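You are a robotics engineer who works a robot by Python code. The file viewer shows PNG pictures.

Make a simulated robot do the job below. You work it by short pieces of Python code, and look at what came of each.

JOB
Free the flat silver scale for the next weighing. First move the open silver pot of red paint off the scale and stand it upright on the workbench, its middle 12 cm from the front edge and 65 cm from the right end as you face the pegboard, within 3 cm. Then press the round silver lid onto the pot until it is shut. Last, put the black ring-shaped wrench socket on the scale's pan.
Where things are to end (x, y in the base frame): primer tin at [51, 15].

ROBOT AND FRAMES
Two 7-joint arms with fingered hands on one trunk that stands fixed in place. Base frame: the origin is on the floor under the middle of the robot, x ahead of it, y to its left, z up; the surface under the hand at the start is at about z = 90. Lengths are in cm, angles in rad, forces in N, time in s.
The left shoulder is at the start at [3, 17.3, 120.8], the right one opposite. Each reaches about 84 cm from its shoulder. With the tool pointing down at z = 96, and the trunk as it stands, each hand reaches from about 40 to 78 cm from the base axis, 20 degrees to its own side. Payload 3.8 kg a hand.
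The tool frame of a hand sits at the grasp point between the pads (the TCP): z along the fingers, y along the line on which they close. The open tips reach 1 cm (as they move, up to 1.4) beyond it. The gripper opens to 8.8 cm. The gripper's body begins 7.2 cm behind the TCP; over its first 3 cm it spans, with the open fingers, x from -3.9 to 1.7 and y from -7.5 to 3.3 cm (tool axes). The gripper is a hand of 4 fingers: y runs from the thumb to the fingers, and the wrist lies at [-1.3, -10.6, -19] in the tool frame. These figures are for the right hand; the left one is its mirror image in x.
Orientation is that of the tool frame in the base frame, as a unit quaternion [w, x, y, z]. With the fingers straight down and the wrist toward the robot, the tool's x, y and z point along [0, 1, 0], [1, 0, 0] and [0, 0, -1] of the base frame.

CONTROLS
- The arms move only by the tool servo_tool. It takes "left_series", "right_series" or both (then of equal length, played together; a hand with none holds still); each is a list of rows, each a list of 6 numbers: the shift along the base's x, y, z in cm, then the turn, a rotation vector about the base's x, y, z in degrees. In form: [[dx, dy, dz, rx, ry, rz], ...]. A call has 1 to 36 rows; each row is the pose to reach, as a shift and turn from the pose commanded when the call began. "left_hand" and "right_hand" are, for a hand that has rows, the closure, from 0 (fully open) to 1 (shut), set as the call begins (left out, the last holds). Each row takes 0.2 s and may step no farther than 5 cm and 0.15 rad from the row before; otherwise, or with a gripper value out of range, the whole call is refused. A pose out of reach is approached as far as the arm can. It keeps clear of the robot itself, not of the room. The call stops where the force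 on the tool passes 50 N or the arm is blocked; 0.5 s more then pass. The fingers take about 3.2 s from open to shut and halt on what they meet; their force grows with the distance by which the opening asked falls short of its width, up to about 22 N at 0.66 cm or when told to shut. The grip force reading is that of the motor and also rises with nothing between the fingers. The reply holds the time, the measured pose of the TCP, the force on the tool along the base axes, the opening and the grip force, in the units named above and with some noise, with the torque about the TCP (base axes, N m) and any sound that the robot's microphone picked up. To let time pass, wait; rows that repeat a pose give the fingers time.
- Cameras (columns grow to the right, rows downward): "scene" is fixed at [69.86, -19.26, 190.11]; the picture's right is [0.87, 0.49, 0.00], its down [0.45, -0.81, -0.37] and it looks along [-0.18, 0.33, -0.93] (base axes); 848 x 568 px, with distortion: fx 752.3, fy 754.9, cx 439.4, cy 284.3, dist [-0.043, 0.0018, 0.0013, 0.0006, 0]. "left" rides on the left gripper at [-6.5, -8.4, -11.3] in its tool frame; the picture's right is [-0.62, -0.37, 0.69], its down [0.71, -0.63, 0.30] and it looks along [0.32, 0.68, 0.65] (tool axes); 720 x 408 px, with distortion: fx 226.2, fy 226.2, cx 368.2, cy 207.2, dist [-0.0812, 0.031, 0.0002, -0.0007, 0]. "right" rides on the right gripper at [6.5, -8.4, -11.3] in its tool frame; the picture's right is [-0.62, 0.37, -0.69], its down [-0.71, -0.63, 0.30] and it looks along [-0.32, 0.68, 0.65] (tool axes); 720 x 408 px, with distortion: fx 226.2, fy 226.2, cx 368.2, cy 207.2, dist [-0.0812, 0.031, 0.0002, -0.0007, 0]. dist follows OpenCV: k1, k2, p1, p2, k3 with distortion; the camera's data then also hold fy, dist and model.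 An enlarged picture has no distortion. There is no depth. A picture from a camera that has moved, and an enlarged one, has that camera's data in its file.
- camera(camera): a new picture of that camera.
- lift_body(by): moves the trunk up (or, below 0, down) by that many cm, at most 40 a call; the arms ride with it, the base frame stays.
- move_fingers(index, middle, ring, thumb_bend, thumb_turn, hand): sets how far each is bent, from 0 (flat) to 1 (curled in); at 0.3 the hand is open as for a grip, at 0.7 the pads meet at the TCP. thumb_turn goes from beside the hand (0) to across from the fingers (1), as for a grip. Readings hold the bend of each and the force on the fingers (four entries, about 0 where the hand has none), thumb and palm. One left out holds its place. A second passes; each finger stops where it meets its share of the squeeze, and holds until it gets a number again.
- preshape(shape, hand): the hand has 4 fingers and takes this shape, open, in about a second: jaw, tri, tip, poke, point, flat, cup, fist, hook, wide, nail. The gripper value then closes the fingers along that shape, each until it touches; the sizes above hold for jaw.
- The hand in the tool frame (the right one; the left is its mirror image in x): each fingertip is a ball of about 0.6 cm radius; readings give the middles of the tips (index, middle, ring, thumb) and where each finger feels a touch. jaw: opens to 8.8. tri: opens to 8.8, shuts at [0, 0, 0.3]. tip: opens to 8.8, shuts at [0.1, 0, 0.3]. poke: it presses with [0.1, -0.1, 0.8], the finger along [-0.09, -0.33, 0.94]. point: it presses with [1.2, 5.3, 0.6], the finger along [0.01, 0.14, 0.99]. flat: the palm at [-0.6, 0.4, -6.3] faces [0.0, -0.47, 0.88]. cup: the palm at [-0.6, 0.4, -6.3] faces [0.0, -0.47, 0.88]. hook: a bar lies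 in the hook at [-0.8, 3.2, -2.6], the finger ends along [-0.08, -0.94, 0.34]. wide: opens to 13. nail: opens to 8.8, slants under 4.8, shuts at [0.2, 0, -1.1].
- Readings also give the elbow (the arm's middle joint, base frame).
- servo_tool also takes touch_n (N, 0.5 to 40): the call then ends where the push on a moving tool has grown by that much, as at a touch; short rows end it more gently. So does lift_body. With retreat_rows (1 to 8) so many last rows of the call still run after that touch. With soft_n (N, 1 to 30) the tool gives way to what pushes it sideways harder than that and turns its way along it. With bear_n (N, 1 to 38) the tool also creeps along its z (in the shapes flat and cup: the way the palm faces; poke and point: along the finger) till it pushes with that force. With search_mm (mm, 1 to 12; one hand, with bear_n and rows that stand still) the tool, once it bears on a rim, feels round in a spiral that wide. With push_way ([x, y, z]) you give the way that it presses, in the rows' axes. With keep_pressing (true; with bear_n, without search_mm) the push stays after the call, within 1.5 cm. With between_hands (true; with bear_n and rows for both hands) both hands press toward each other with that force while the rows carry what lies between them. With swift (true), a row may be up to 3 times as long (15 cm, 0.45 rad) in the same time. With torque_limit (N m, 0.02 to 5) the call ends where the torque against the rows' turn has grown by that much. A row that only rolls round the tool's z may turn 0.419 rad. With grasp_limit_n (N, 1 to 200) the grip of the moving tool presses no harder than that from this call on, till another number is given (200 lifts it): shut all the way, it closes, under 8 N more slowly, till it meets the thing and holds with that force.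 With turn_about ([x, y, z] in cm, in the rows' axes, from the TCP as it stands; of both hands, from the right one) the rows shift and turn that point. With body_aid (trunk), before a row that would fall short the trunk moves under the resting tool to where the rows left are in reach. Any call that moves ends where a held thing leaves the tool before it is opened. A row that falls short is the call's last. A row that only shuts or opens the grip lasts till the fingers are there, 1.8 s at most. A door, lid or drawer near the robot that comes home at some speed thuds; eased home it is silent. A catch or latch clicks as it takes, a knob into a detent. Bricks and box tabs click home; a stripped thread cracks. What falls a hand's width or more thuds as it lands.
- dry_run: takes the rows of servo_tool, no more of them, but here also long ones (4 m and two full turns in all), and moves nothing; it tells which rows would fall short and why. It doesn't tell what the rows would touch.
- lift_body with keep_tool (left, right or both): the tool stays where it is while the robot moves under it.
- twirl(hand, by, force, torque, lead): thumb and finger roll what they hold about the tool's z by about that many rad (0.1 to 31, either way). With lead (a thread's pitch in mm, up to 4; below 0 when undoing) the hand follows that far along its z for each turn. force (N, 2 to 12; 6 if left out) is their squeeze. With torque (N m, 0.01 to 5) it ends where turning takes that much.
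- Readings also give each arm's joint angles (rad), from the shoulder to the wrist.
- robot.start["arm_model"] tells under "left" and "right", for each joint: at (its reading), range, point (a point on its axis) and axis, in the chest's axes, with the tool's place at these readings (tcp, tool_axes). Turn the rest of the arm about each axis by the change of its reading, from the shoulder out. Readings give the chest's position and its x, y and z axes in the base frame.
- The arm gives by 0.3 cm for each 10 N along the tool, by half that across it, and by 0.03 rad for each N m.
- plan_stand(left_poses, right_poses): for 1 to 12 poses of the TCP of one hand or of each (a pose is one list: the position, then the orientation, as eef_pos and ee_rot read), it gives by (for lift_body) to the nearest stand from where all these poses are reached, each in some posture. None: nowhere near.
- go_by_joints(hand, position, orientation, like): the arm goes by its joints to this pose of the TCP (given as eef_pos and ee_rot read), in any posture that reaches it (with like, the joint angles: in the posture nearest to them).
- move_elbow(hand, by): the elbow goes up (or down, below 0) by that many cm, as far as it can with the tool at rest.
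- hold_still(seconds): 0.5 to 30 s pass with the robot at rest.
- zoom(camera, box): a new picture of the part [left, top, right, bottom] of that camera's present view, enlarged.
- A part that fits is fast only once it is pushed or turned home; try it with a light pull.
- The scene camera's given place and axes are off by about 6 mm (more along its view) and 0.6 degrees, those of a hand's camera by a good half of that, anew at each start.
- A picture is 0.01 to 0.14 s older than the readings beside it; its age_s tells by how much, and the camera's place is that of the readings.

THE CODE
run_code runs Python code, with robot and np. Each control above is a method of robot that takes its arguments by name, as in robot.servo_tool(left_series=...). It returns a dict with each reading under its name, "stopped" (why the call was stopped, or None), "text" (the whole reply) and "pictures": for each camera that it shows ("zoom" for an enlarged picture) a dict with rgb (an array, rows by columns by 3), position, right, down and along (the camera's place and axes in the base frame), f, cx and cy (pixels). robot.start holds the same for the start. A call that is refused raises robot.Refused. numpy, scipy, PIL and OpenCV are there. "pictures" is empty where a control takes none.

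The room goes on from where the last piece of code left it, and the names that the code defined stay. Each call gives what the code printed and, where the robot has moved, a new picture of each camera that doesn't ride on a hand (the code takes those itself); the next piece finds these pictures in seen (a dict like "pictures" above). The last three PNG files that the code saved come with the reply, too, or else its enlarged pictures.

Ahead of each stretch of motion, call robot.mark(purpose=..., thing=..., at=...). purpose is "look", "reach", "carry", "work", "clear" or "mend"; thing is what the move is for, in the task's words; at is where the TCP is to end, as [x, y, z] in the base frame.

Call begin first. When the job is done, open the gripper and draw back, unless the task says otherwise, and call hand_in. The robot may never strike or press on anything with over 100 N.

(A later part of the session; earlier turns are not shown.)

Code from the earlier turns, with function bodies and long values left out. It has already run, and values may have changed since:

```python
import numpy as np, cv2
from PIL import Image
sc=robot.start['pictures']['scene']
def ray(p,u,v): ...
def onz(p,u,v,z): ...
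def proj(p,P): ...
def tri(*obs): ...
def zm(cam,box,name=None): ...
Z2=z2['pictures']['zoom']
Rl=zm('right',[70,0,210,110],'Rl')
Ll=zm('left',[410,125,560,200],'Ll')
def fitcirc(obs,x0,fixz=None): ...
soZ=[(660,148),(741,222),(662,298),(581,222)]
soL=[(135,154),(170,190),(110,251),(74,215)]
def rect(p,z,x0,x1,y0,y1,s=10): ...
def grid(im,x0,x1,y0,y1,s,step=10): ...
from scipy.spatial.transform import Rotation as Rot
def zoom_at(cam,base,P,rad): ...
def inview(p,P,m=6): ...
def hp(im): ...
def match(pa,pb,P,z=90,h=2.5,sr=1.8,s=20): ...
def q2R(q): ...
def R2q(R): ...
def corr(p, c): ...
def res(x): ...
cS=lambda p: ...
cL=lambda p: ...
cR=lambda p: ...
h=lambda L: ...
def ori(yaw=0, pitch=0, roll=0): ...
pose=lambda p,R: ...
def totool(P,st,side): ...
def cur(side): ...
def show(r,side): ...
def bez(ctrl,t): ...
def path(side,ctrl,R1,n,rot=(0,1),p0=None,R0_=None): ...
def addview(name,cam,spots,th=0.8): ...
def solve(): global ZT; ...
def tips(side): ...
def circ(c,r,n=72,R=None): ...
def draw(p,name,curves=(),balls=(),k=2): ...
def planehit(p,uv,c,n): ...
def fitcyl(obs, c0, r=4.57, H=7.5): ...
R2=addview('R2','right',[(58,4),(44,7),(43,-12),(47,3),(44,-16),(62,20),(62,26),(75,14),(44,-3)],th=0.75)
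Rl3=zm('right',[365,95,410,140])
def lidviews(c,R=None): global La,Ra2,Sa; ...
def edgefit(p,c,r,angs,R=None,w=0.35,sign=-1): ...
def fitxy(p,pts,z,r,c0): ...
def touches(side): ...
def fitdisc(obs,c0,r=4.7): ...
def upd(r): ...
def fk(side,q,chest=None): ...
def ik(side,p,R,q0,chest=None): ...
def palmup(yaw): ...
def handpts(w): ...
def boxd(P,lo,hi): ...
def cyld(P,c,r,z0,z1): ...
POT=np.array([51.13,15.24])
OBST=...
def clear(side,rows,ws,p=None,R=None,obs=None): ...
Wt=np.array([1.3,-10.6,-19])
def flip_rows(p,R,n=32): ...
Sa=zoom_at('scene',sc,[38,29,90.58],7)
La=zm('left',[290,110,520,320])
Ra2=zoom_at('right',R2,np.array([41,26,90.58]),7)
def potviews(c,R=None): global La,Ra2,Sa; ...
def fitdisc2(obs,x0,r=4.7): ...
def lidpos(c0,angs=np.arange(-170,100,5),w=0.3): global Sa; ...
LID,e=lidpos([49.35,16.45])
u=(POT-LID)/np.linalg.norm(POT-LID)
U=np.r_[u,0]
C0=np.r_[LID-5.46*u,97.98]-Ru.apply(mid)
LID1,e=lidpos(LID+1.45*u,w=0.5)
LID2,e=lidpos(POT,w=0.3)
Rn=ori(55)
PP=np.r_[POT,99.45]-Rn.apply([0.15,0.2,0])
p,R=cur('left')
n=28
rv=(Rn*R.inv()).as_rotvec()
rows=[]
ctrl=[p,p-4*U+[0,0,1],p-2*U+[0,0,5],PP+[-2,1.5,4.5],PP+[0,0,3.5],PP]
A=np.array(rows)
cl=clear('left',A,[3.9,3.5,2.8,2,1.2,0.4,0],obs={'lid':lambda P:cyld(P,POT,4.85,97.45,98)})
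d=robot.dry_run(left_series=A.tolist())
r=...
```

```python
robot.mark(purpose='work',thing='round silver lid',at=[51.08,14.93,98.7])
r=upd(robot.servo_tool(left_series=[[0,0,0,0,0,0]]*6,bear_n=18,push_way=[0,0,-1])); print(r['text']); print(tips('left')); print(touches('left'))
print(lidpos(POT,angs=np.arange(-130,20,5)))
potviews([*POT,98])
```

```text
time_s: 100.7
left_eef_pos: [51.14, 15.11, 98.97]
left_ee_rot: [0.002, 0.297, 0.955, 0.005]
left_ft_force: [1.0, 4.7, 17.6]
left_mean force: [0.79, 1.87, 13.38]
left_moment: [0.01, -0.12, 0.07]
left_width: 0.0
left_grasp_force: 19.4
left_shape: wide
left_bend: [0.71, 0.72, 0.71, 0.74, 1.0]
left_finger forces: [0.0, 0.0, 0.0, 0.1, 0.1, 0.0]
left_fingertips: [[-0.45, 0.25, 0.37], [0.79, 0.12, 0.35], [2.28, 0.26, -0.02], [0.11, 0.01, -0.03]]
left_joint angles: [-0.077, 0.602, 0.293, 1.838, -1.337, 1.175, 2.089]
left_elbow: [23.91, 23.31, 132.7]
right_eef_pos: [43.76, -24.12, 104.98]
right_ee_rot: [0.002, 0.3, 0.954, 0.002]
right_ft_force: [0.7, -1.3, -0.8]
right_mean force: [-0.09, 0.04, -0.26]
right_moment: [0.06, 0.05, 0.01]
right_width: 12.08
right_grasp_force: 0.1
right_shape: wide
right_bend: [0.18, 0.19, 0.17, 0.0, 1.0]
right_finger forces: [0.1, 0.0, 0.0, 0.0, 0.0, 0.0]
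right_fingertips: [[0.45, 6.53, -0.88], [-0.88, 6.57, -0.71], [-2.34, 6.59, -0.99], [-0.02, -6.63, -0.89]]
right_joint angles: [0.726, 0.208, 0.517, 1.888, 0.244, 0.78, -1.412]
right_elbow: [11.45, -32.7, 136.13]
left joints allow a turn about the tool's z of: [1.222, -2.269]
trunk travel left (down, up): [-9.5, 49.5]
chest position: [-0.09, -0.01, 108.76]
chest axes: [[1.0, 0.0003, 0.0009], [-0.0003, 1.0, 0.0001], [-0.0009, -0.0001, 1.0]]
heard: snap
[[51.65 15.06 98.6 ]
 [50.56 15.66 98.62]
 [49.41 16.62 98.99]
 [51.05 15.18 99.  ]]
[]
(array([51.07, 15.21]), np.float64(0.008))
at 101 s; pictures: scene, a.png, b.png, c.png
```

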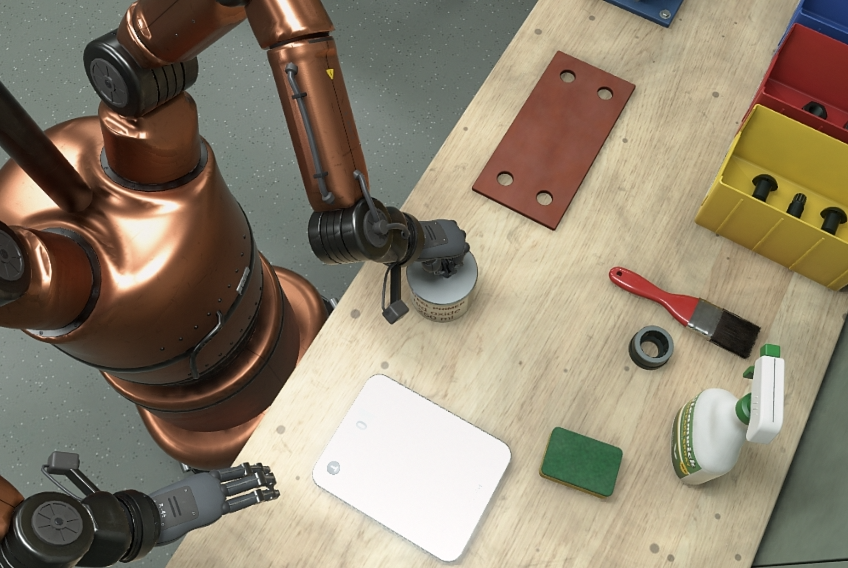

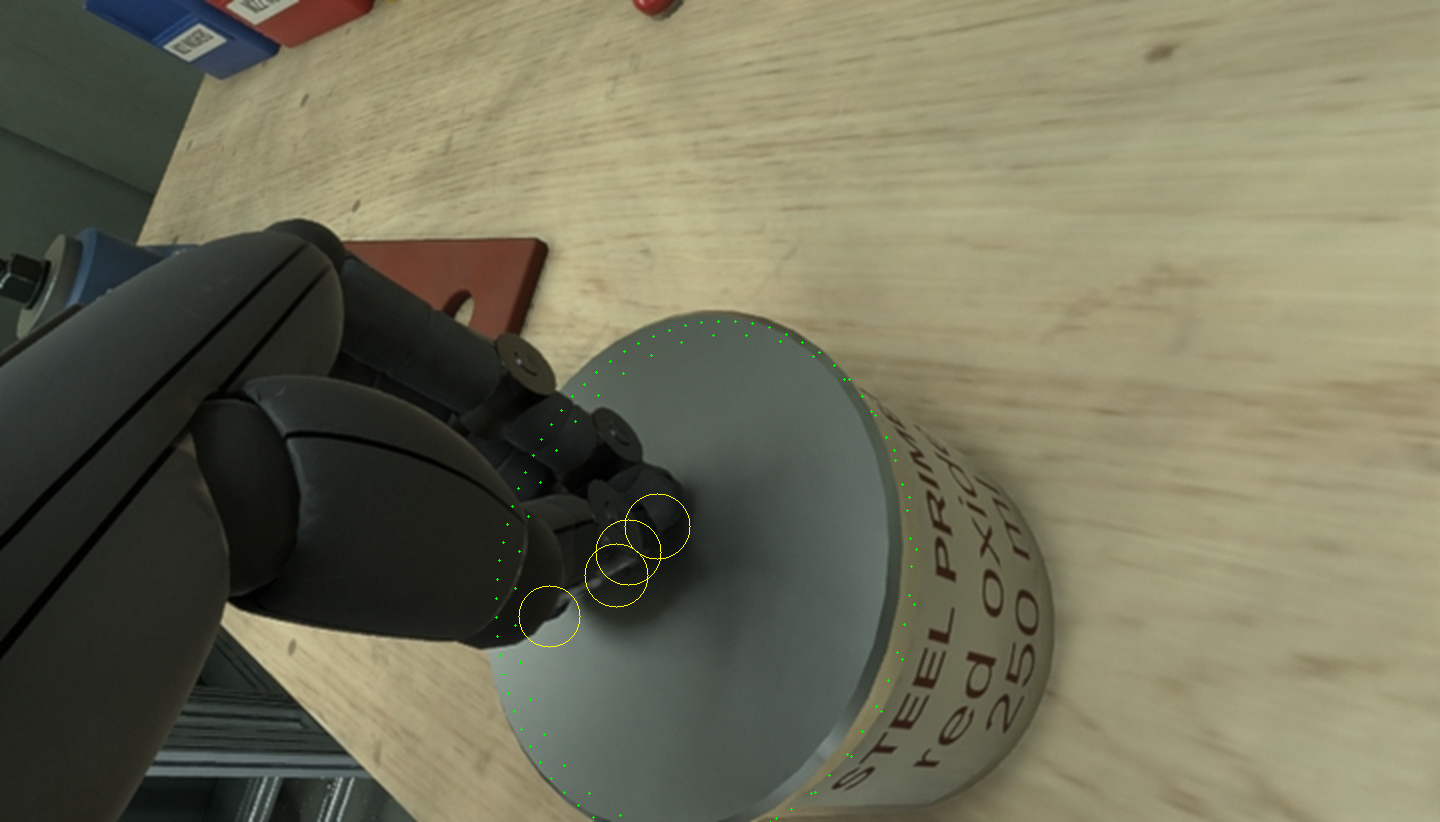

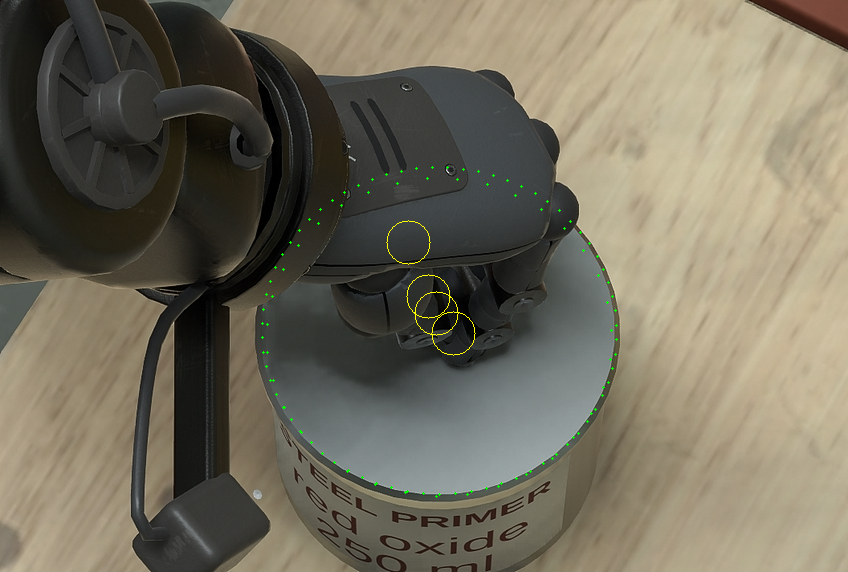

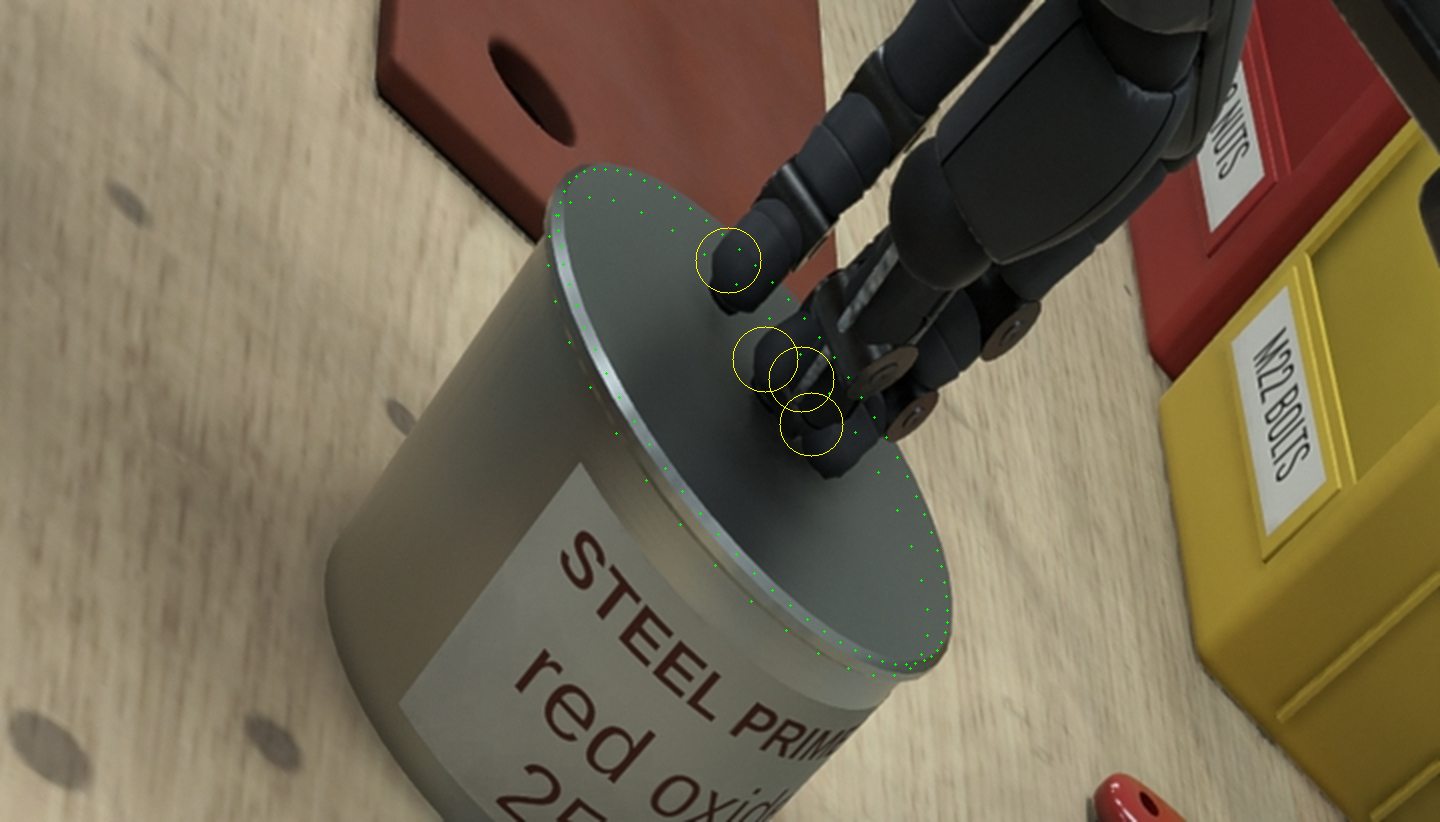

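```python
r=upd(robot.servo_tool(left_series=[[0,0,0,0,0,0]]*4,bear_n=30,push_way=[0,0,-1])); show(r,'left')
print(lidpos(POT,angs=np.arange(-130,20,5)))
soR=h([(1222,132),(1394,385),(1370,437),(1197,175),(1255,335),(1330,235)])
print('sock top',fitcirc([(cS(Z2),soZ),(cL(Ll),soL),(cR(Rl3),soR)],[80,21,93,2.7]))
print('sock bottom',fitcirc([(cS(Z2),[(557,240),(580,298),(645,326),(695,308)]),(cL(Ll),[(140,276),(180,256),(199,212)]),(cR(Rl),[(373,25),(410,77),(460,107),(505,116)]),(cR(Rl3),h([(1046,285),(1100,430),(1215,543)]))],[80,21,90,3]))
Sk=zm('scene',[600,285,730,385]); draw(cS(Sk),'a',k=1)
B=(68,96,8,38); Image.fromarray(grid(rect(cS(zm('scene',[570,250,800,480])),91,*B,30),*B,30,2)).save('b.png')
```

```text
time_s: 102.0
left_eef_pos: [51.31, 15.01, 98.68]
left_ee_rot: [0.007, 0.299, 0.954, 0.005]
left_ft_force: [2.5, 3.0, 29.8]
left_mean force: [2.49, 2.67, 26.62]
left_moment: [0.0, -0.08, 0.05]
left_width: 0.12
left_grasp_force: 3.1
left_shape: wide
left_bend: [0.72, 0.72, 0.71, 0.66, 1.0]
left_finger forces: [29.2, 9.5, 0.1, 0.0, 0.0, 0.2]
left_fingertips: [[-0.66, -0.13, 0.24], [1.03, 0.04, 0.13], [2.28, 0.26, -0.02], [0.14, -0.27, -0.06]]
left_touch: [[-0.28, -0.01, 0.67], [0.74, -0.22, 0.41], -, -]
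left_joint angles: [-0.079, 0.607, 0.291, 1.836, -1.346, 1.168, 2.096]
left_elbow: [23.93, 23.23, 132.58]
left joints allow a turn about the tool's z of: [1.222, -2.269]
trunk travel left (down, up): [-9.5, 49.5]
chest position: [-0.14, -0.03, 108.76]
stopped: None
(array([51.07, 15.2 ]), np.float64(0.007))
sock top (array([80.64, 21.93, 93.01,  2.71]), 0.045)
sock bottom (array([80.62, 21.92, 90.18,  2.86]), 0.038)
at 102 s; pictures: scene, a.png, b.png
```

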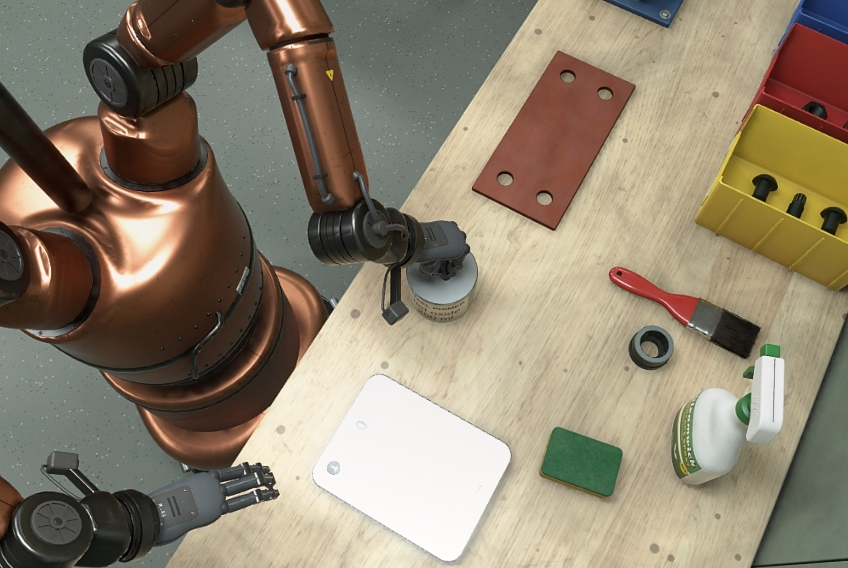

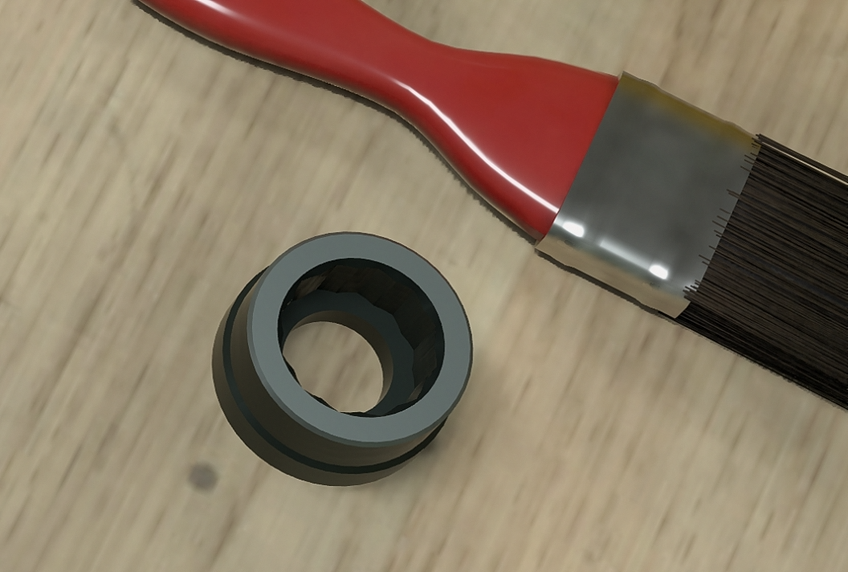

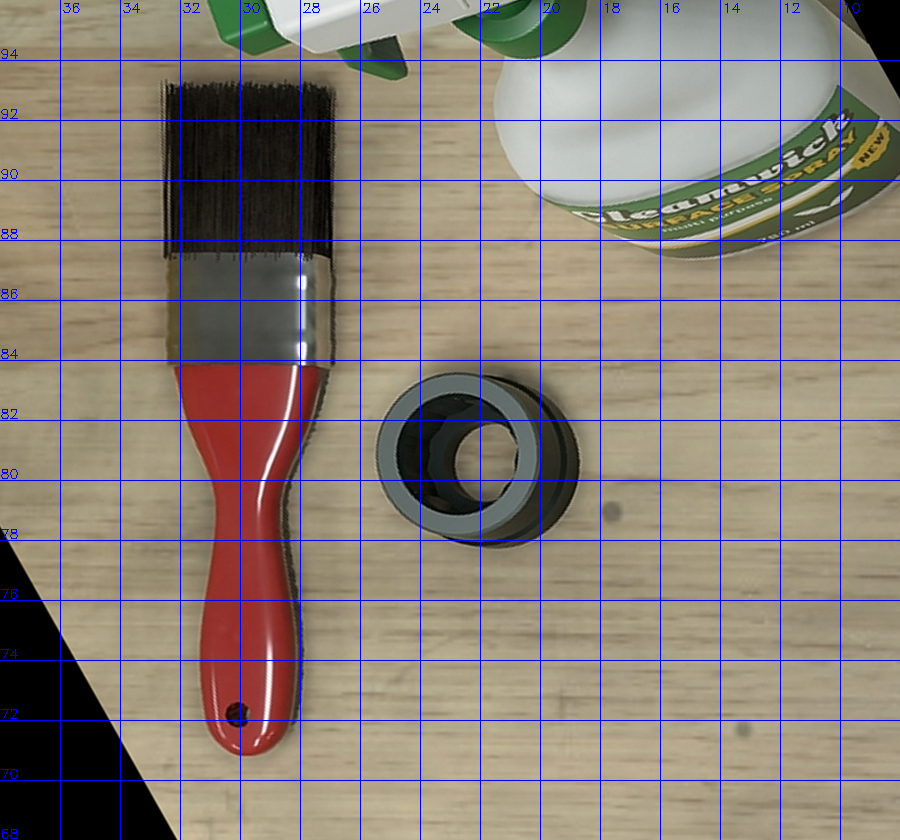

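```python
SOCK=np.array([80.6,21.9]); OBST['pot']=lambda P:cyld(P,POT,4.85,90,98)
OBST['brush']=lambda P:np.minimum(boxd(P,[70.7,28.2,90],[82,32,91.6]),boxd(P,[82,27.2,90],[93,32.5,91.6]))
TT=np.array([[-0.5,3.2,0.33],[0.9,3.2,0.35],[2.3,2.8,0],[0,-3.25,0.25]])
p,R=cur('left'); pc=p-[0.15,0.15,1.3]
def sockpose(yaw,pit,roll):
    Ri=ori(yaw,pit,roll); T=Ri.apply(TT); m=(T[3]+0.55*T[0]+0.45*T[1])/2
    P=np.r_[SOCK-m[:2],90.85-T[2,2]]; return P,Ri,T+P
for yaw,pit,roll in [(45,10,-45),(45,10,-42),(42,10,-39),(40,10,-36),(40,12,-39),(37,12,-35),(35,12,-32),(32,12,-28)]:
    P,Ri,T=sockpose(yaw,pit,roll); w=P+Ri.apply(Wt); rv=np.degrees((Ri*R.inv()).as_rotvec())
    d=robot.dry_run(left_series=[[0,0,4,0,0,0],[*(P+[-3,0,5]-pc),*rv],[*(P-pc),*rv]])
    print((yaw,pit,roll),P,'tips z',T[:,2]-90,'wrist',w,round(np.linalg.norm(w-[3.05,17.3,108.78]),1)); print('   ',d['text'].split('\nleft fingertips')[0])
```

```text
(45, 10, -45) [80.47 22.   91.97] tips z [2.64 1.65 0.85 1.23] wrist [ 61.4   23.23 102.45] 59.0
    every row is in reach
(45, 10, -42) [80.48 21.99 91.88] tips z [2.52 1.59 0.85 1.13] wrist [ 61.8   22.65 103.09] 59.3
    every row is in reach
(42, 10, -39) [80.49 21.99 91.79] tips z [2.4  1.52 0.85 1.03] wrist [ 62.26  23.02 103.68] 59.7
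    every row is in reach
(40, 10, -36) [80.5  21.98 91.7 ] tips z [2.28 1.45 0.85 0.93] wrist [ 62.71  23.   104.24] 60.1
    every row is in reach
(40, 12, -39) [80.49 21.98 91.68] tips z [2.41 1.53 0.85 0.82] wrist [ 61.99  23.39 103.12] 59.5
    every row is in reach
(37, 12, -35) [80.5  21.97 91.56] tips z [2.24 1.44 0.85 0.68] wrist [ 62.56  23.43 103.85] 60.0
    every row is in reach
(35, 12, -32) [80.51 21.96 91.46] tips z [2.11 1.37 0.85 0.58] wrist [ 62.99  23.33 104.34] 60.4
    every row is in reach
(32, 12, -28) [80.53 21.95 91.32] tips z [1.93 1.27 0.85 0.43] wrist [ 63.55  23.21 104.93] 60.9
    every row is in reach
at 102 s; pictures: scene
```

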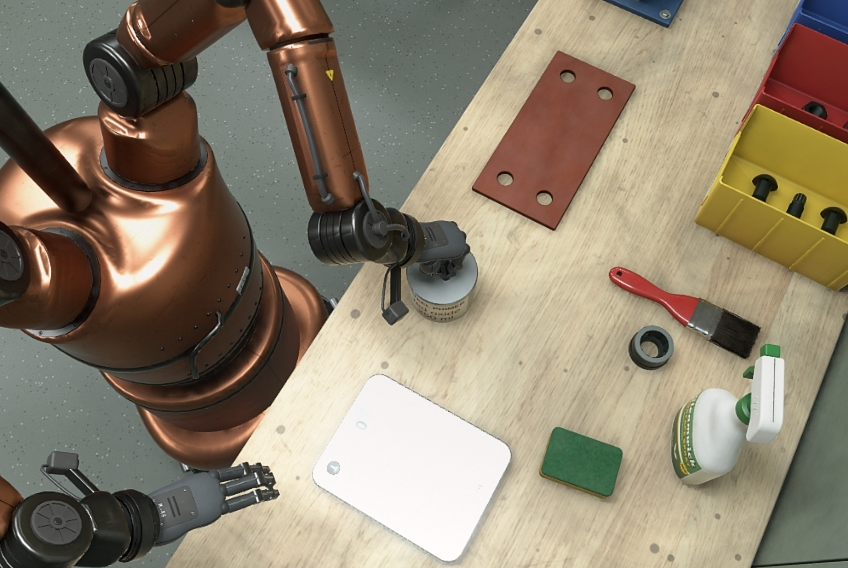

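```python
GS,Rso,T=sockpose(40,9,-37); GS=GS+[0,0,0.05]; print(GS,T[:,2]-89.95)
robot.mark(purpose='clear',thing='round silver lid',at=[51.1,14.9,100.3])
r=upd(robot.servo_tool(left_series=[[0,0,0.8,0,0,0],[0,0,1.9,0,0,0],[0,0,3.0,0,0,0]])); show(r,'left')
p,R=cur('left')
HOV=GS+[-0.3,0,3.4]
rows=path('left',[p+[3,1,4],HOV+[-7,-1,7],HOV+[-0.5,0,3],HOV],Rso,15,rot=(0.05,0.85))
A=np.array(rows); A2=np.vstack([A,A[-1]+np.r_[GS-HOV,0,0,0]*0.5,A[-1]+np.r_[GS-HOV,0,0,0]])
cl=clear('left',A2,[0,1,2,3,4,5,6,7.1],obs={'sock':lambda P:cyld(P,SOCK,2.8,90,93)}); print(cl)
d=robot.dry_run(left_series=A2.tolist()); print(d['text'])
if d['text'].startswith('every') and min(cl['pot'][1:])>1.2:
    robot.mark(purpose='reach',thing='black ring-shaped wrench socket',at=GS.tolist())
    r=upd(robot.servo_tool(left_series=rows,left_hand=0.455)); show(r,'left'); print(tips('left'))
def sockviews(c,zb=90.1):
    global La,Sa,Ra2
    La=zm('left',[290,110,520,320]); Sa=zoom_at('scene',sc,[c[0],c[1]+1,zb+3],6.5); Ra2=zoom_at('right',R2,np.array([*c,zb+3]),9)
    cs=[circ([*c,zb+2.9],2.71,36),circ([*c,zb],2.86,24)]
    draw(cL(La),'a',cs,tips('left')); draw(cS(Sa),'b',cs,tips('left'),k=1); draw(cR(Ra2),'c',cs,tips('left'))
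sockviews(SOCK)
```

```text
[80.51 21.98 91.83] [2.37 1.52 0.9  1.12]
time_s: 103.1
left_eef_pos: [51.1, 14.85, 100.23]
left_ee_rot: [-0.004, 0.3, 0.954, 0.0]
left_ft_force: [-0.8, 0.7, -0.6]
left_moment: [0.01, -0.03, 0.0]
left_width: 0.02
left_grasp_force: 16.2
left_shape: wide
left_bend: [0.73, 0.71, 0.71, 0.75, 1.0]
left_finger forces: [0.1, 0.1, 0.0, 0.0, 0.1, 0.1]
left_fingertips: [[-0.7, -0.42, -0.02], [1.05, 0.18, 0.25], [2.28, 0.26, -0.02], [0.14, 0.57, -0.52]]
left_joint angles: [-0.086, 0.576, 0.3, 1.824, -1.297, 1.192, 2.04]
left_elbow: [23.43, 23.55, 133.35]
left joints allow a turn about the tool's z of: [1.222, -2.094]
trunk travel left (down, up): [-9.5, 49.5]
chest position: [-0.01, 0.03, 108.6]
stopped: None
{'bench': [9.2, 9.8, 10.4, 10.7, 10.9, 10.8, 10.5, 10.0, 9.2, 8.3, 7.2, 6.1, 4.9, 4.0, 3.6, 1.9, 0.2], 'pot': [1.2, 1.8, 2.4, 3.0, 3.3, 4.4, 6.5, 8.9, 10.1, 10.2, 9.8, 9.2, 8.8, 8.4, 8.1, 7.0, 6.1], 'brush': [23.1, 22.5, 21.0, 19.0, 16.6, 14.0, 11.5, 9.5, 8.4, 7.4, 6.2, 4.9, 3.5, 2.6, 2.3, 0.8, 0.2], 'bottle': [33.2, 32.4, 30.9, 28.8, 26.1, 23.1, 19.6, 16.0, 12.9, 10.2, 8.0, 6.4, 5.6, 5.2, 5.2, 5.1, 5.0], 'sock': [26.1, 25.4, 23.9, 21.7, 18.9, 15.9, 12.9, 10.0, 7.6, 5.9, 4.5, 3.3, 2.4, 1.6, 1.3, 0.5, 0.5]}
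every row is in reach
left fingertips at the last pose, as now bent (base frame): [[80.5, 21.3, 92.3], [80.2, 22.8, 91.1], [79.7, 23.8, 90.6], [80.7, 22.7, 92.4]]
time_s: 106.5
left_eef_pos: [80.43, 22.09, 95.43]
left_ee_rot: [0.32, 0.423, 0.845, -0.067]
left_ft_force: [-0.3, 0.3, 0.8]
left_moment: [-0.03, 0.02, -0.01]
left_width: 7.31
left_grasp_force: 0.1
left_shape: wide
left_bend: [0.38, 0.38, 0.37, 0.36, 0.98]
left_finger forces: [0.1, 0.0, 0.0, 0.0, 0.1, 0.0]
left_fingertips: [[-0.52, 4.16, 0.26], [0.81, 4.25, 0.28], [2.33, 4.22, -0.06], [0.07, -4.19, 0.3]]
left_joint angles: [0.236, 1.185, 0.358, 0.805, -1.48, 0.323, 1.651]
left_elbow: [33.65, 26.1, 114.82]
left joints allow a turn about the tool's z of: [0.349, -0.349]
trunk travel left (down, up): [-9.5, 49.5]
chest position: [-0.01, 0.04, 108.63]
stopped: None
[[83.94 24.27 96.19]
 [83.43 25.22 95.4 ]
 [82.58 26.35 94.75]
 [77.37 19.37 94.49]]
at 106 s; pictures: scene, a.png, b.png, c.png
```

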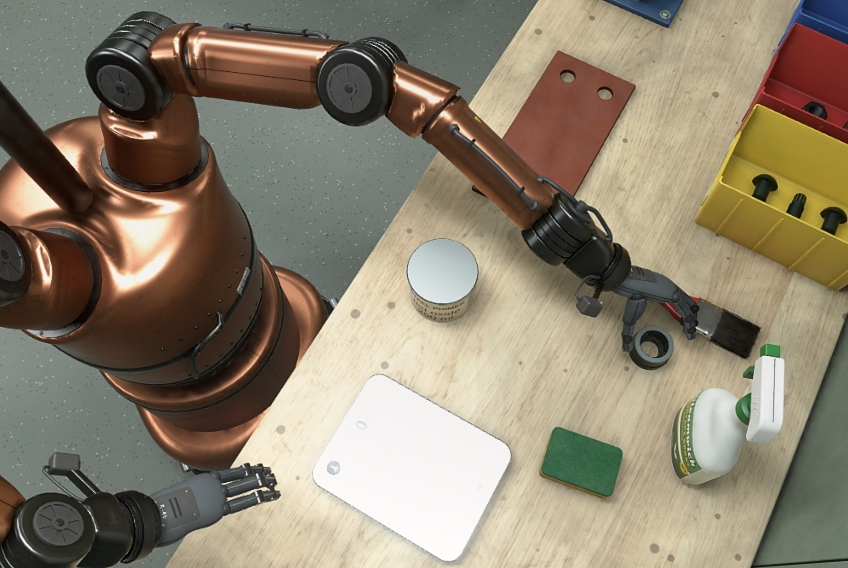

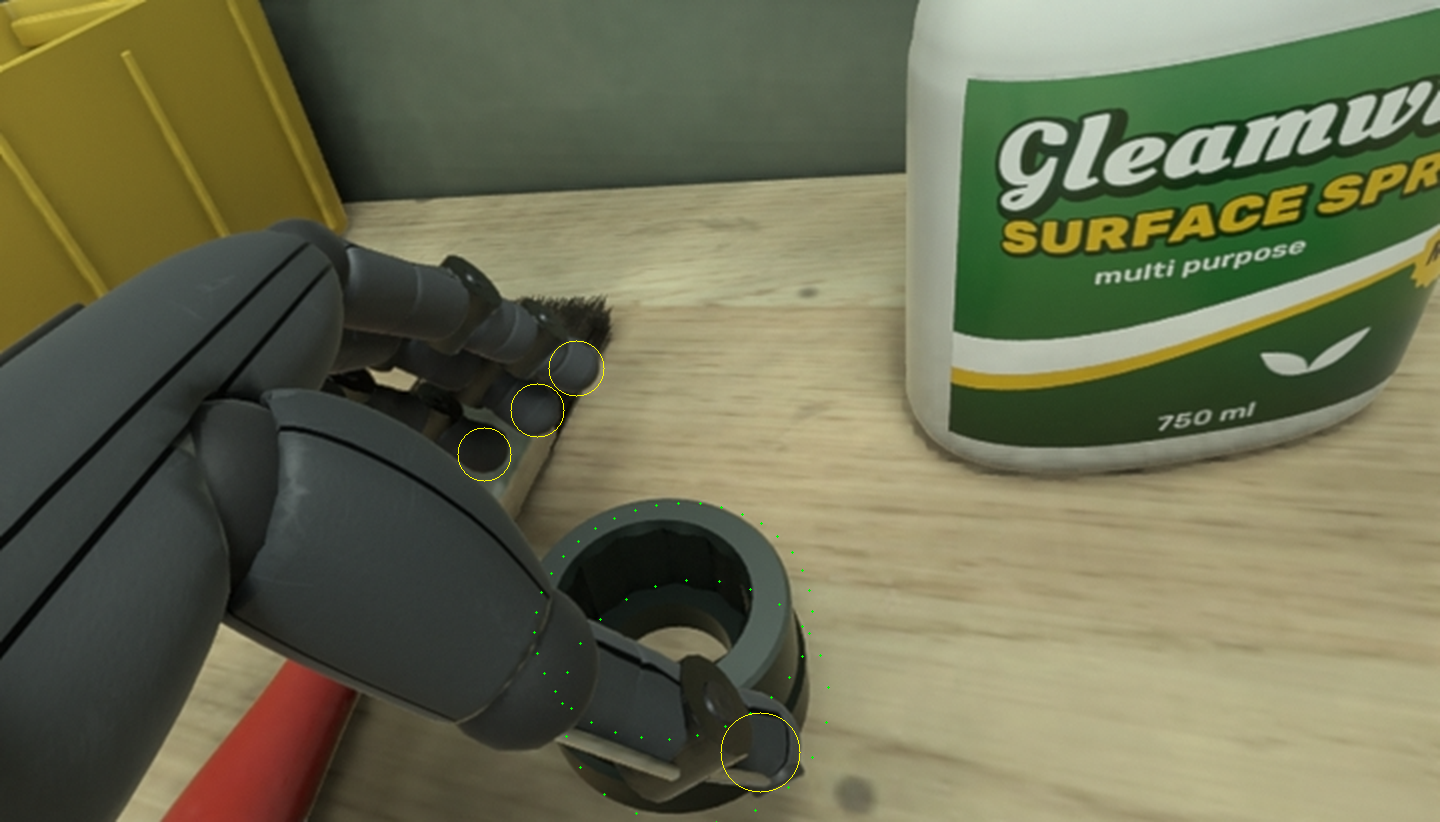

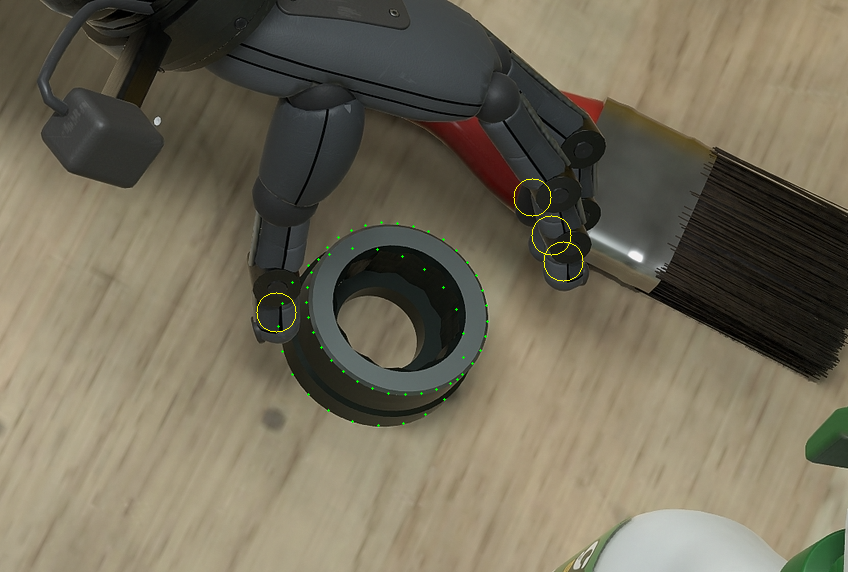

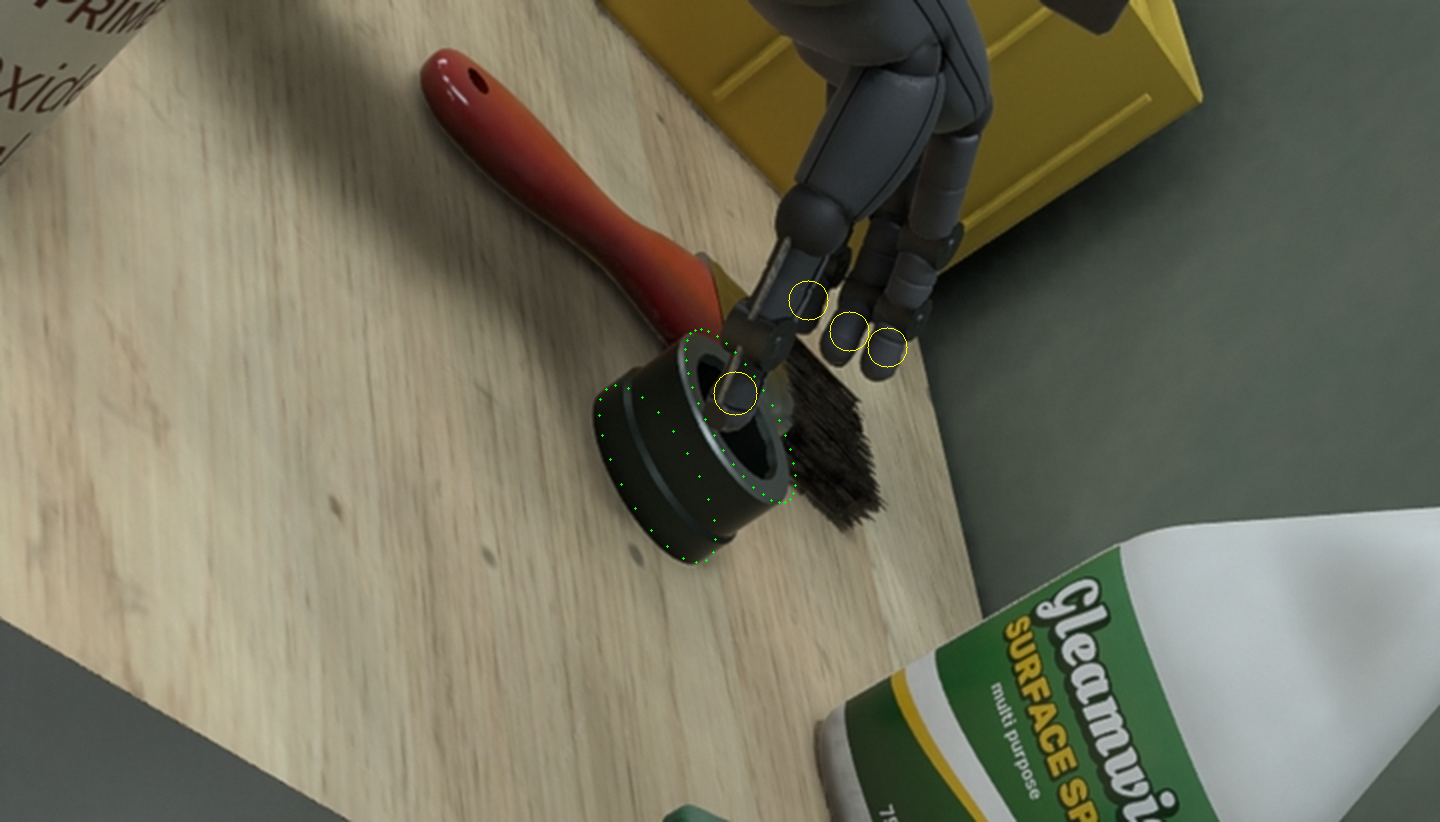

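```python
G2=GS+[0,0.12,0.08]
rows=path('left',[G2],Rso,7)
r=upd(robot.servo_tool(left_series=rows,touch_n=3)); show(r,'left'); print(tips('left'))
if r['stopped'] is None and max(r['left_finger forces'])<0.5 and np.linalg.norm(cur('left')[0]-G2)<0.5:
    r=upd(robot.servo_tool(left_series=[[0,0,0,0,0,0]]*2,left_hand=0.8)); show(r,'left'); print(tips('left')); print(touches('left'))
sockviews(SOCK)
```

```text
time_s: 108.4
left_eef_pos: [80.38, 22.1, 91.76]
left_ee_rot: [0.32, 0.422, 0.846, -0.068]
left_ft_force: [-0.2, -0.6, 0.0]
left_moment: [0.01, 0.03, -0.02]
left_width: 7.31
left_grasp_force: 0.1
left_shape: wide
left_bend: [0.38, 0.38, 0.37, 0.36, 0.98]
left_finger forces: [0.1, 0.1, 0.0, 0.0, 0.0, 0.1]
left_fingertips: [[-0.52, 4.16, 0.26], [0.81, 4.25, 0.28], [2.33, 4.22, -0.06], [0.07, -4.19, 0.3]]
left_joint angles: [0.223, 1.243, 0.283, 0.785, -1.552, 0.265, 1.772]
left_elbow: [33.75, 25.34, 113.51]
left joints allow a turn about the tool's z of: [0.873, -0.349]
trunk travel left (down, up): [-9.5, 49.5]
chest position: [0.0, 0.04, 108.63]
stopped: None
[[83.88 24.29 92.51]
 [83.38 25.23 91.71]
 [82.52 26.36 91.07]
 [77.32 19.37 90.83]]
time_s: 109.9
left_eef_pos: [80.36, 22.08, 91.74]
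left_ee_rot: [0.32, 0.422, 0.846, -0.068]
left_ft_force: [1.5, -0.1, 0.9]
left_mean force: [0.12, -0.28, -0.15]
left_moment: [-0.01, 0.01, 0.01]
left_width: 4.48
left_grasp_force: 21.3
left_shape: wide
left_bend: [0.48, 0.49, 0.54, 0.49, 0.99]
left_finger forces: [12.0, 7.5, 1.9, 0.1, 20.3, 0.0]
left_fingertips: [[-0.55, 3.07, 0.32], [1.02, 2.9, 0.28], [2.33, 2.4, 0.06], [-0.1, -3.12, 0.36]]
left_touch: [[-0.44, 2.7, 0.2], [0.93, 2.62, 0.44], [2.1, 2.05, 0.14], [-0.03, -2.86, 0.27]]
left_joint angles: [0.223, 1.241, 0.279, 0.789, -1.555, 0.264, 1.778]
left_elbow: [34.1, 25.43, 113.62]
left joints allow a turn about the tool's z of: [0.873, -0.349]
trunk travel left (down, up): [-9.5, 49.5]
chest position: [0.01, 0.03, 108.63]
stopped: None
[[83.08 23.54 92.29]
 [82.24 24.5  91.36]
 [81.18 25.14 90.67]
 [78.22 19.89 91.03]]
[array([82.69, 23.42, 92.26]), array([82.15, 24.2 , 91.24]), array([81.06, 24.73, 90.69]), array([78.34, 20.14, 91.1 ])]
at 110 s; pictures: scene, a.png, b.png, c.png
```

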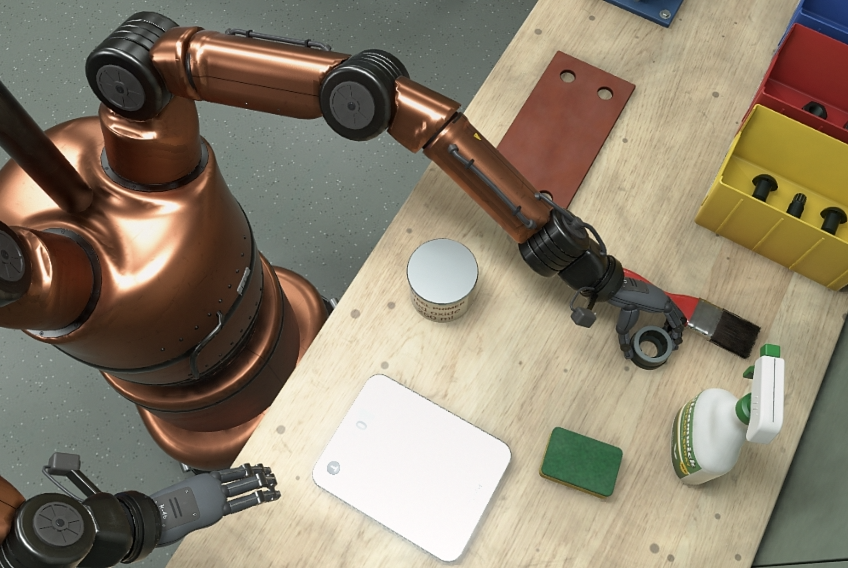

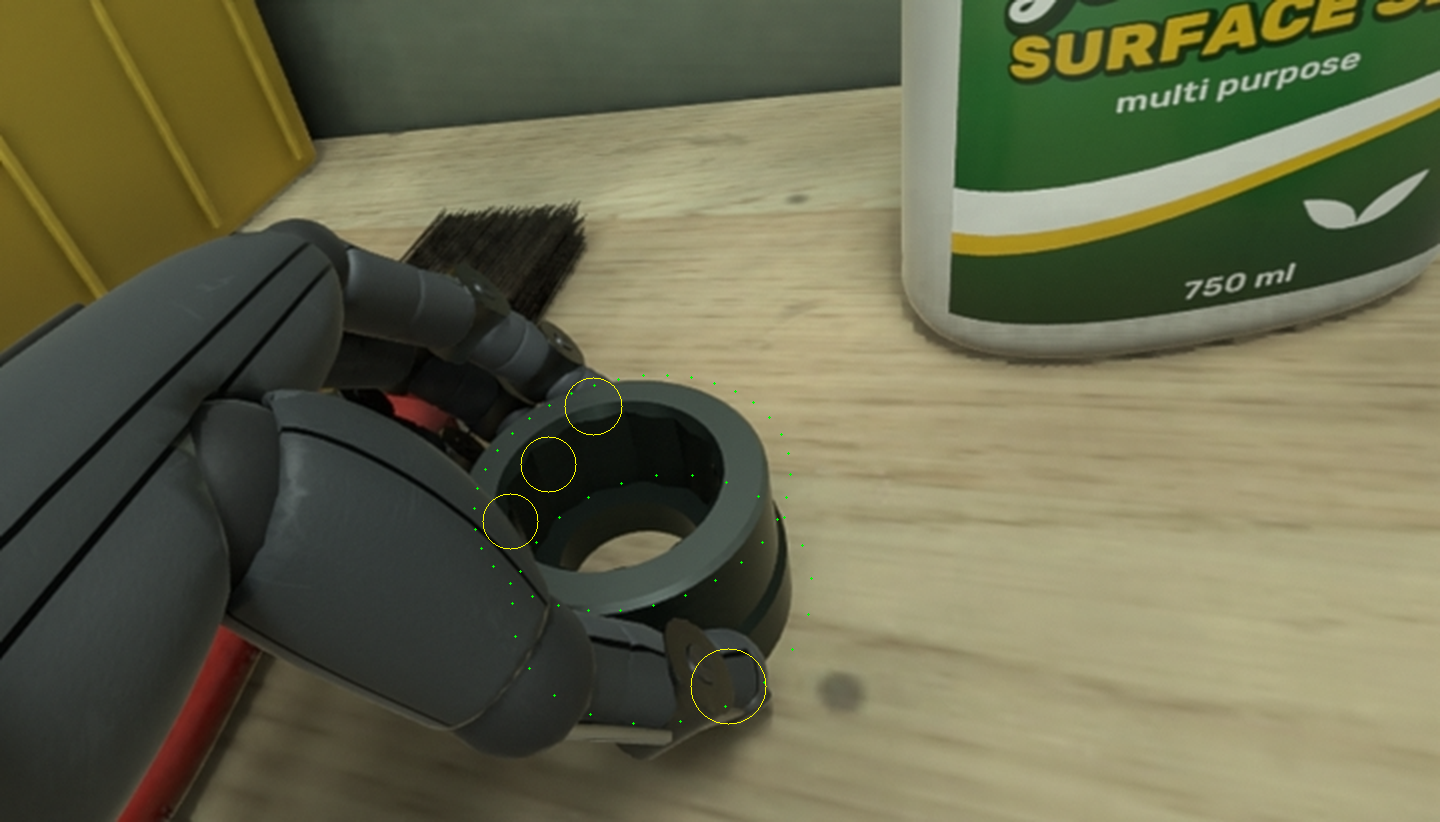

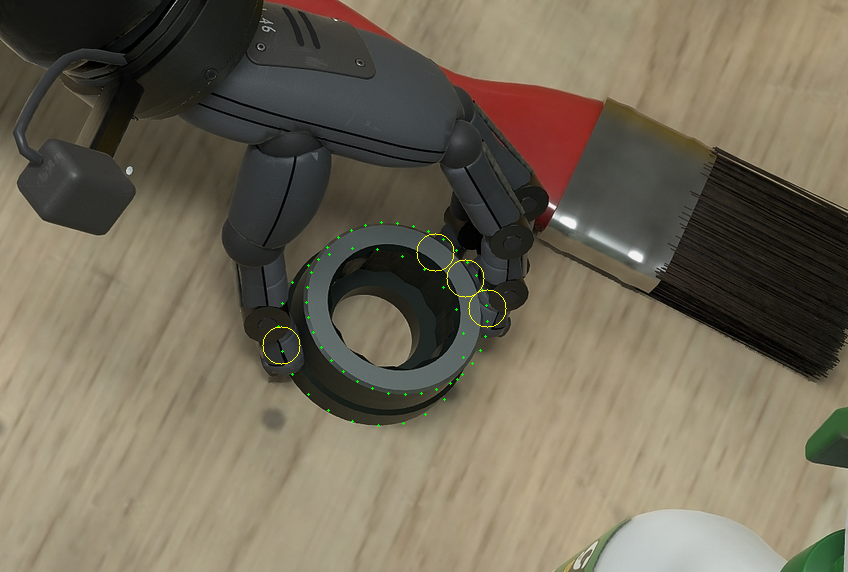

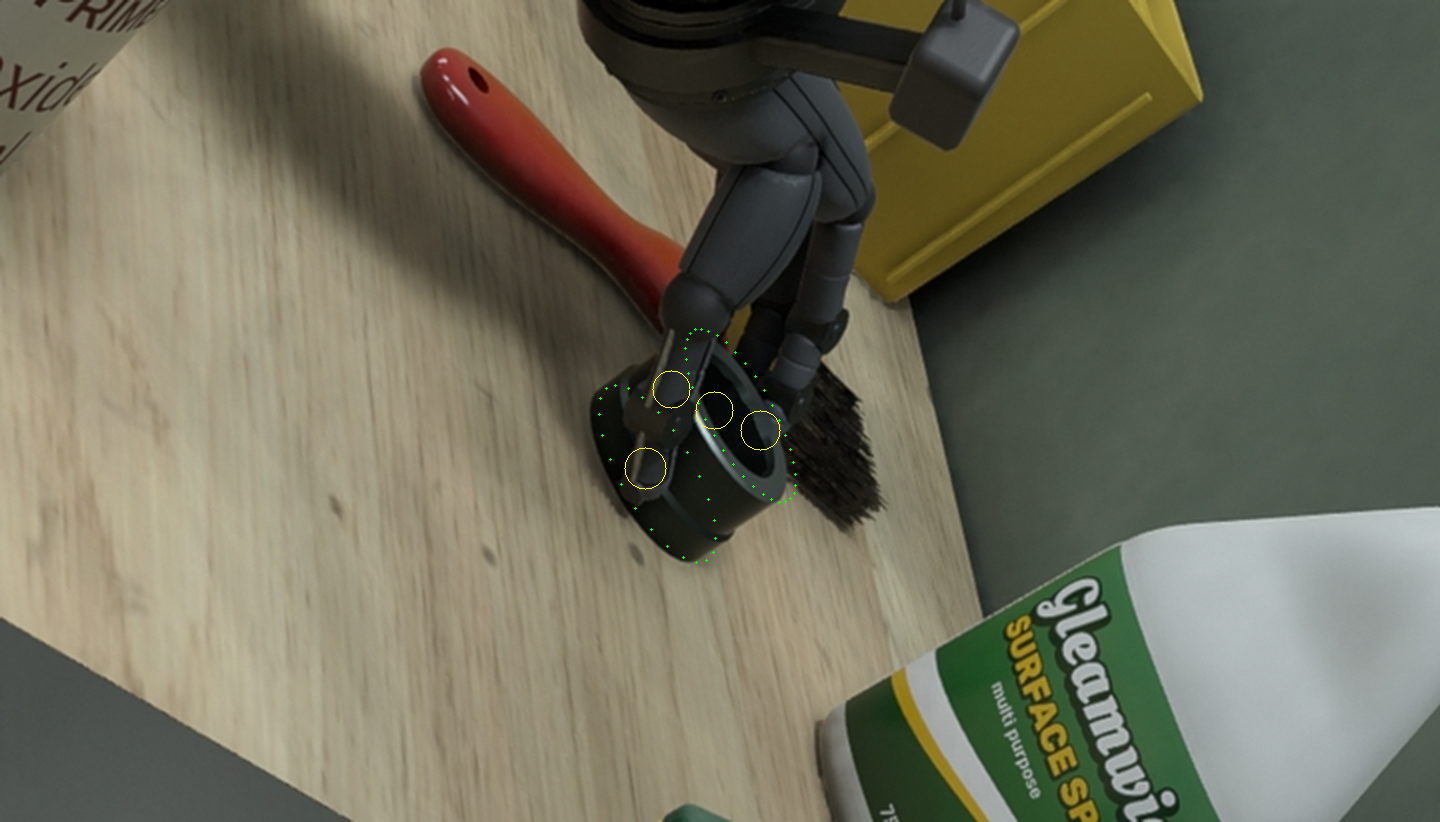

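```python
p,R=cur('left'); sock_t=R.inv().apply(np.array([80.5,21.88,90.0])-p)
Rsc=Rot.from_euler('z',-22,degrees=True)*R
PS=np.array([61.2,-8.2,91.8])-Rsc.apply(sock_t); print(PS)
p1=p+[-0.3,0,1.6]
rows=path('left',[p1+[-1,0,7],p1+[-8,-10,7],PS+[2,5,7],PS+[0,0,6],PS+[0,0,1.3]],Rsc,19,rot=(0.1,0.85),p0=p1)
A=np.array(rows); cl=clear('left',A,[5],p1,R); print(cl); print((A[:,:3]+p1)[::2])
A2=A.copy(); A2[:,:3]+=p1-p
d=robot.dry_run(left_series=A2.tolist()); print(d['text'])
if d['text'].startswith('every') and min(cl.get('pot',[9]))>2.5:
    robot.mark(purpose='carry',thing='black ring-shaped wrench socket',at=PS.tolist())
    r=upd(robot.servo_tool(left_series=[[0,0,0.3,0,0,0],[-0.1,0,0.9,0,0,0],[-0.3,0,1.6,0,0,0]])); show(r,'left')
    f=r['left_finger forces']
    if r['stopped'] is None and f[4]>12 and f[0]>4 and f[1]>2 and abs(r['left_width']-4.5)<0.4:
        r=upd(robot.servo_tool(left_series=rows)); show(r,'left')
p,R=cur('left'); c=p+R.apply(sock_t); print(c); sockviews(c[:2],c[2]+0.1)
```

```text
[61.15 -7.96 93.54]
{'bench': [1.9, 2.7, 3.9, 5.1, 6.2, 6.9, 7.5, 7.9, 8.1, 8.2, 8.2, 8.0, 7.7, 7.2, 6.4, 5.4, 4.2, 3.4, 3.1], 'scale': [18.9, 19.4, 19.7, 18.8, 17.3, 15.4, 13.3, 11.3, 9.4, 7.8, 6.7, 6.4, 5.8, 5.3, 4.5, 3.5, 2.3, 1.5, 1.2], 'brush': [1.3, 1.9, 3.2, 5.0, 7.1, 9.1, 11.1, 13.2, 15.6, 18.1, 20.7, 23.3, 25.7, 27.9, 29.6, 30.6, 30.9, 30.9, 30.8], 'bottle': [5.6, 5.7, 5.8, 6.2, 7.1, 8.5, 10.1, 11.7, 13.5, 15.2, 17.0, 18.5, 20.3, 22.0, 23.5, 24.6, 25.1, 25.2, 25.2]}
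[[80.02 22.07 93.61]
 [79.38 21.55 95.58]
 [77.31 18.95 97.86]
 [74.26 14.52 99.2 ]
 [70.8   9.13 99.8 ]
 [67.37  3.47 99.85]
 [64.35 -1.78 99.37]
 [62.12 -5.93 98.13]
 [61.2  -7.83 95.92]
 [61.15 -7.96 94.84]]
every row is in reach
left fingertips at the last pose, as now bent (base frame): [[64.1, -7.6, 95.4], [63.7, -6.4, 94.5], [63.0, -5.4, 93.9], [58.3, -9.2, 94.2]]
time_s: 111.8
left_eef_pos: [79.99, 22.18, 93.36]
left_ee_rot: [0.32, 0.422, 0.846, -0.068]
left_ft_force: [0.4, -0.6, -2.2]
left_moment: [0.02, -0.02, -0.02]
left_width: 4.35
left_grasp_force: 21.8
left_shape: wide
left_bend: [0.49, 0.49, 0.54, 0.52, 1.0]
left_finger forces: [11.1, 7.3, 3.0, 0.0, 20.7, 0.1]
left_fingertips: [[-0.52, 2.85, 0.42], [1.01, 2.78, 0.4], [2.33, 2.4, 0.06], [0.07, -3.22, 0.26]]
left_touch: [[-0.42, 2.61, 0.16], [0.84, 2.67, 0.4], [2.07, 2.16, 0.12], [0.21, -2.86, 0.2]]
left_joint angles: [0.222, 1.194, 0.279, 0.834, -1.546, 0.272, 1.78]
left_elbow: [33.67, 25.97, 114.86]
left joints allow a turn about the tool's z of: [0.873, -0.524]
trunk travel left (down, up): [-9.5, 49.5]
chest position: [0.02, 0.05, 108.63]
stopped: None
time_s: 116.2
left_eef_pos: [61.04, -8.01, 95.06]
left_ee_rot: [0.3, 0.574, 0.751, -0.127]
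left_ft_force: [-0.1, -0.2, -1.4]
left_moment: [-0.02, 0.0, -0.02]
left_width: 4.22
left_grasp_force: 21.7
left_shape: wide
left_bend: [0.49, 0.49, 0.54, 0.52, 1.0]
left_finger forces: [11.1, 7.3, 2.3, 0.0, 20.0, 0.0]
left_fingertips: [[-0.52, 2.85, 0.42], [0.91, 2.87, 0.32], [2.33, 2.4, 0.06], [-0.06, -3.23, 0.26]]
left_touch: [[-0.4, 2.64, 0.15], [0.76, 2.57, 0.31], [2.11, 2.07, 0.23], [0.08, -2.89, 0.21]]
left_joint angles: [0.026, 0.99, 0.538, 1.733, -2.423, 0.7, 2.669]
left_elbow: [31.73, 21.6, 123.23]
left joints allow a turn about the tool's z of: [0.349, -2.094]
trunk travel left (down, up): [-9.5, 49.5]
chest position: [0.02, 0.02, 108.59]
stopped: None
[61.09 -8.24 93.32]
at 116 s; pictures: scene, a.png, b.png, c.png
```

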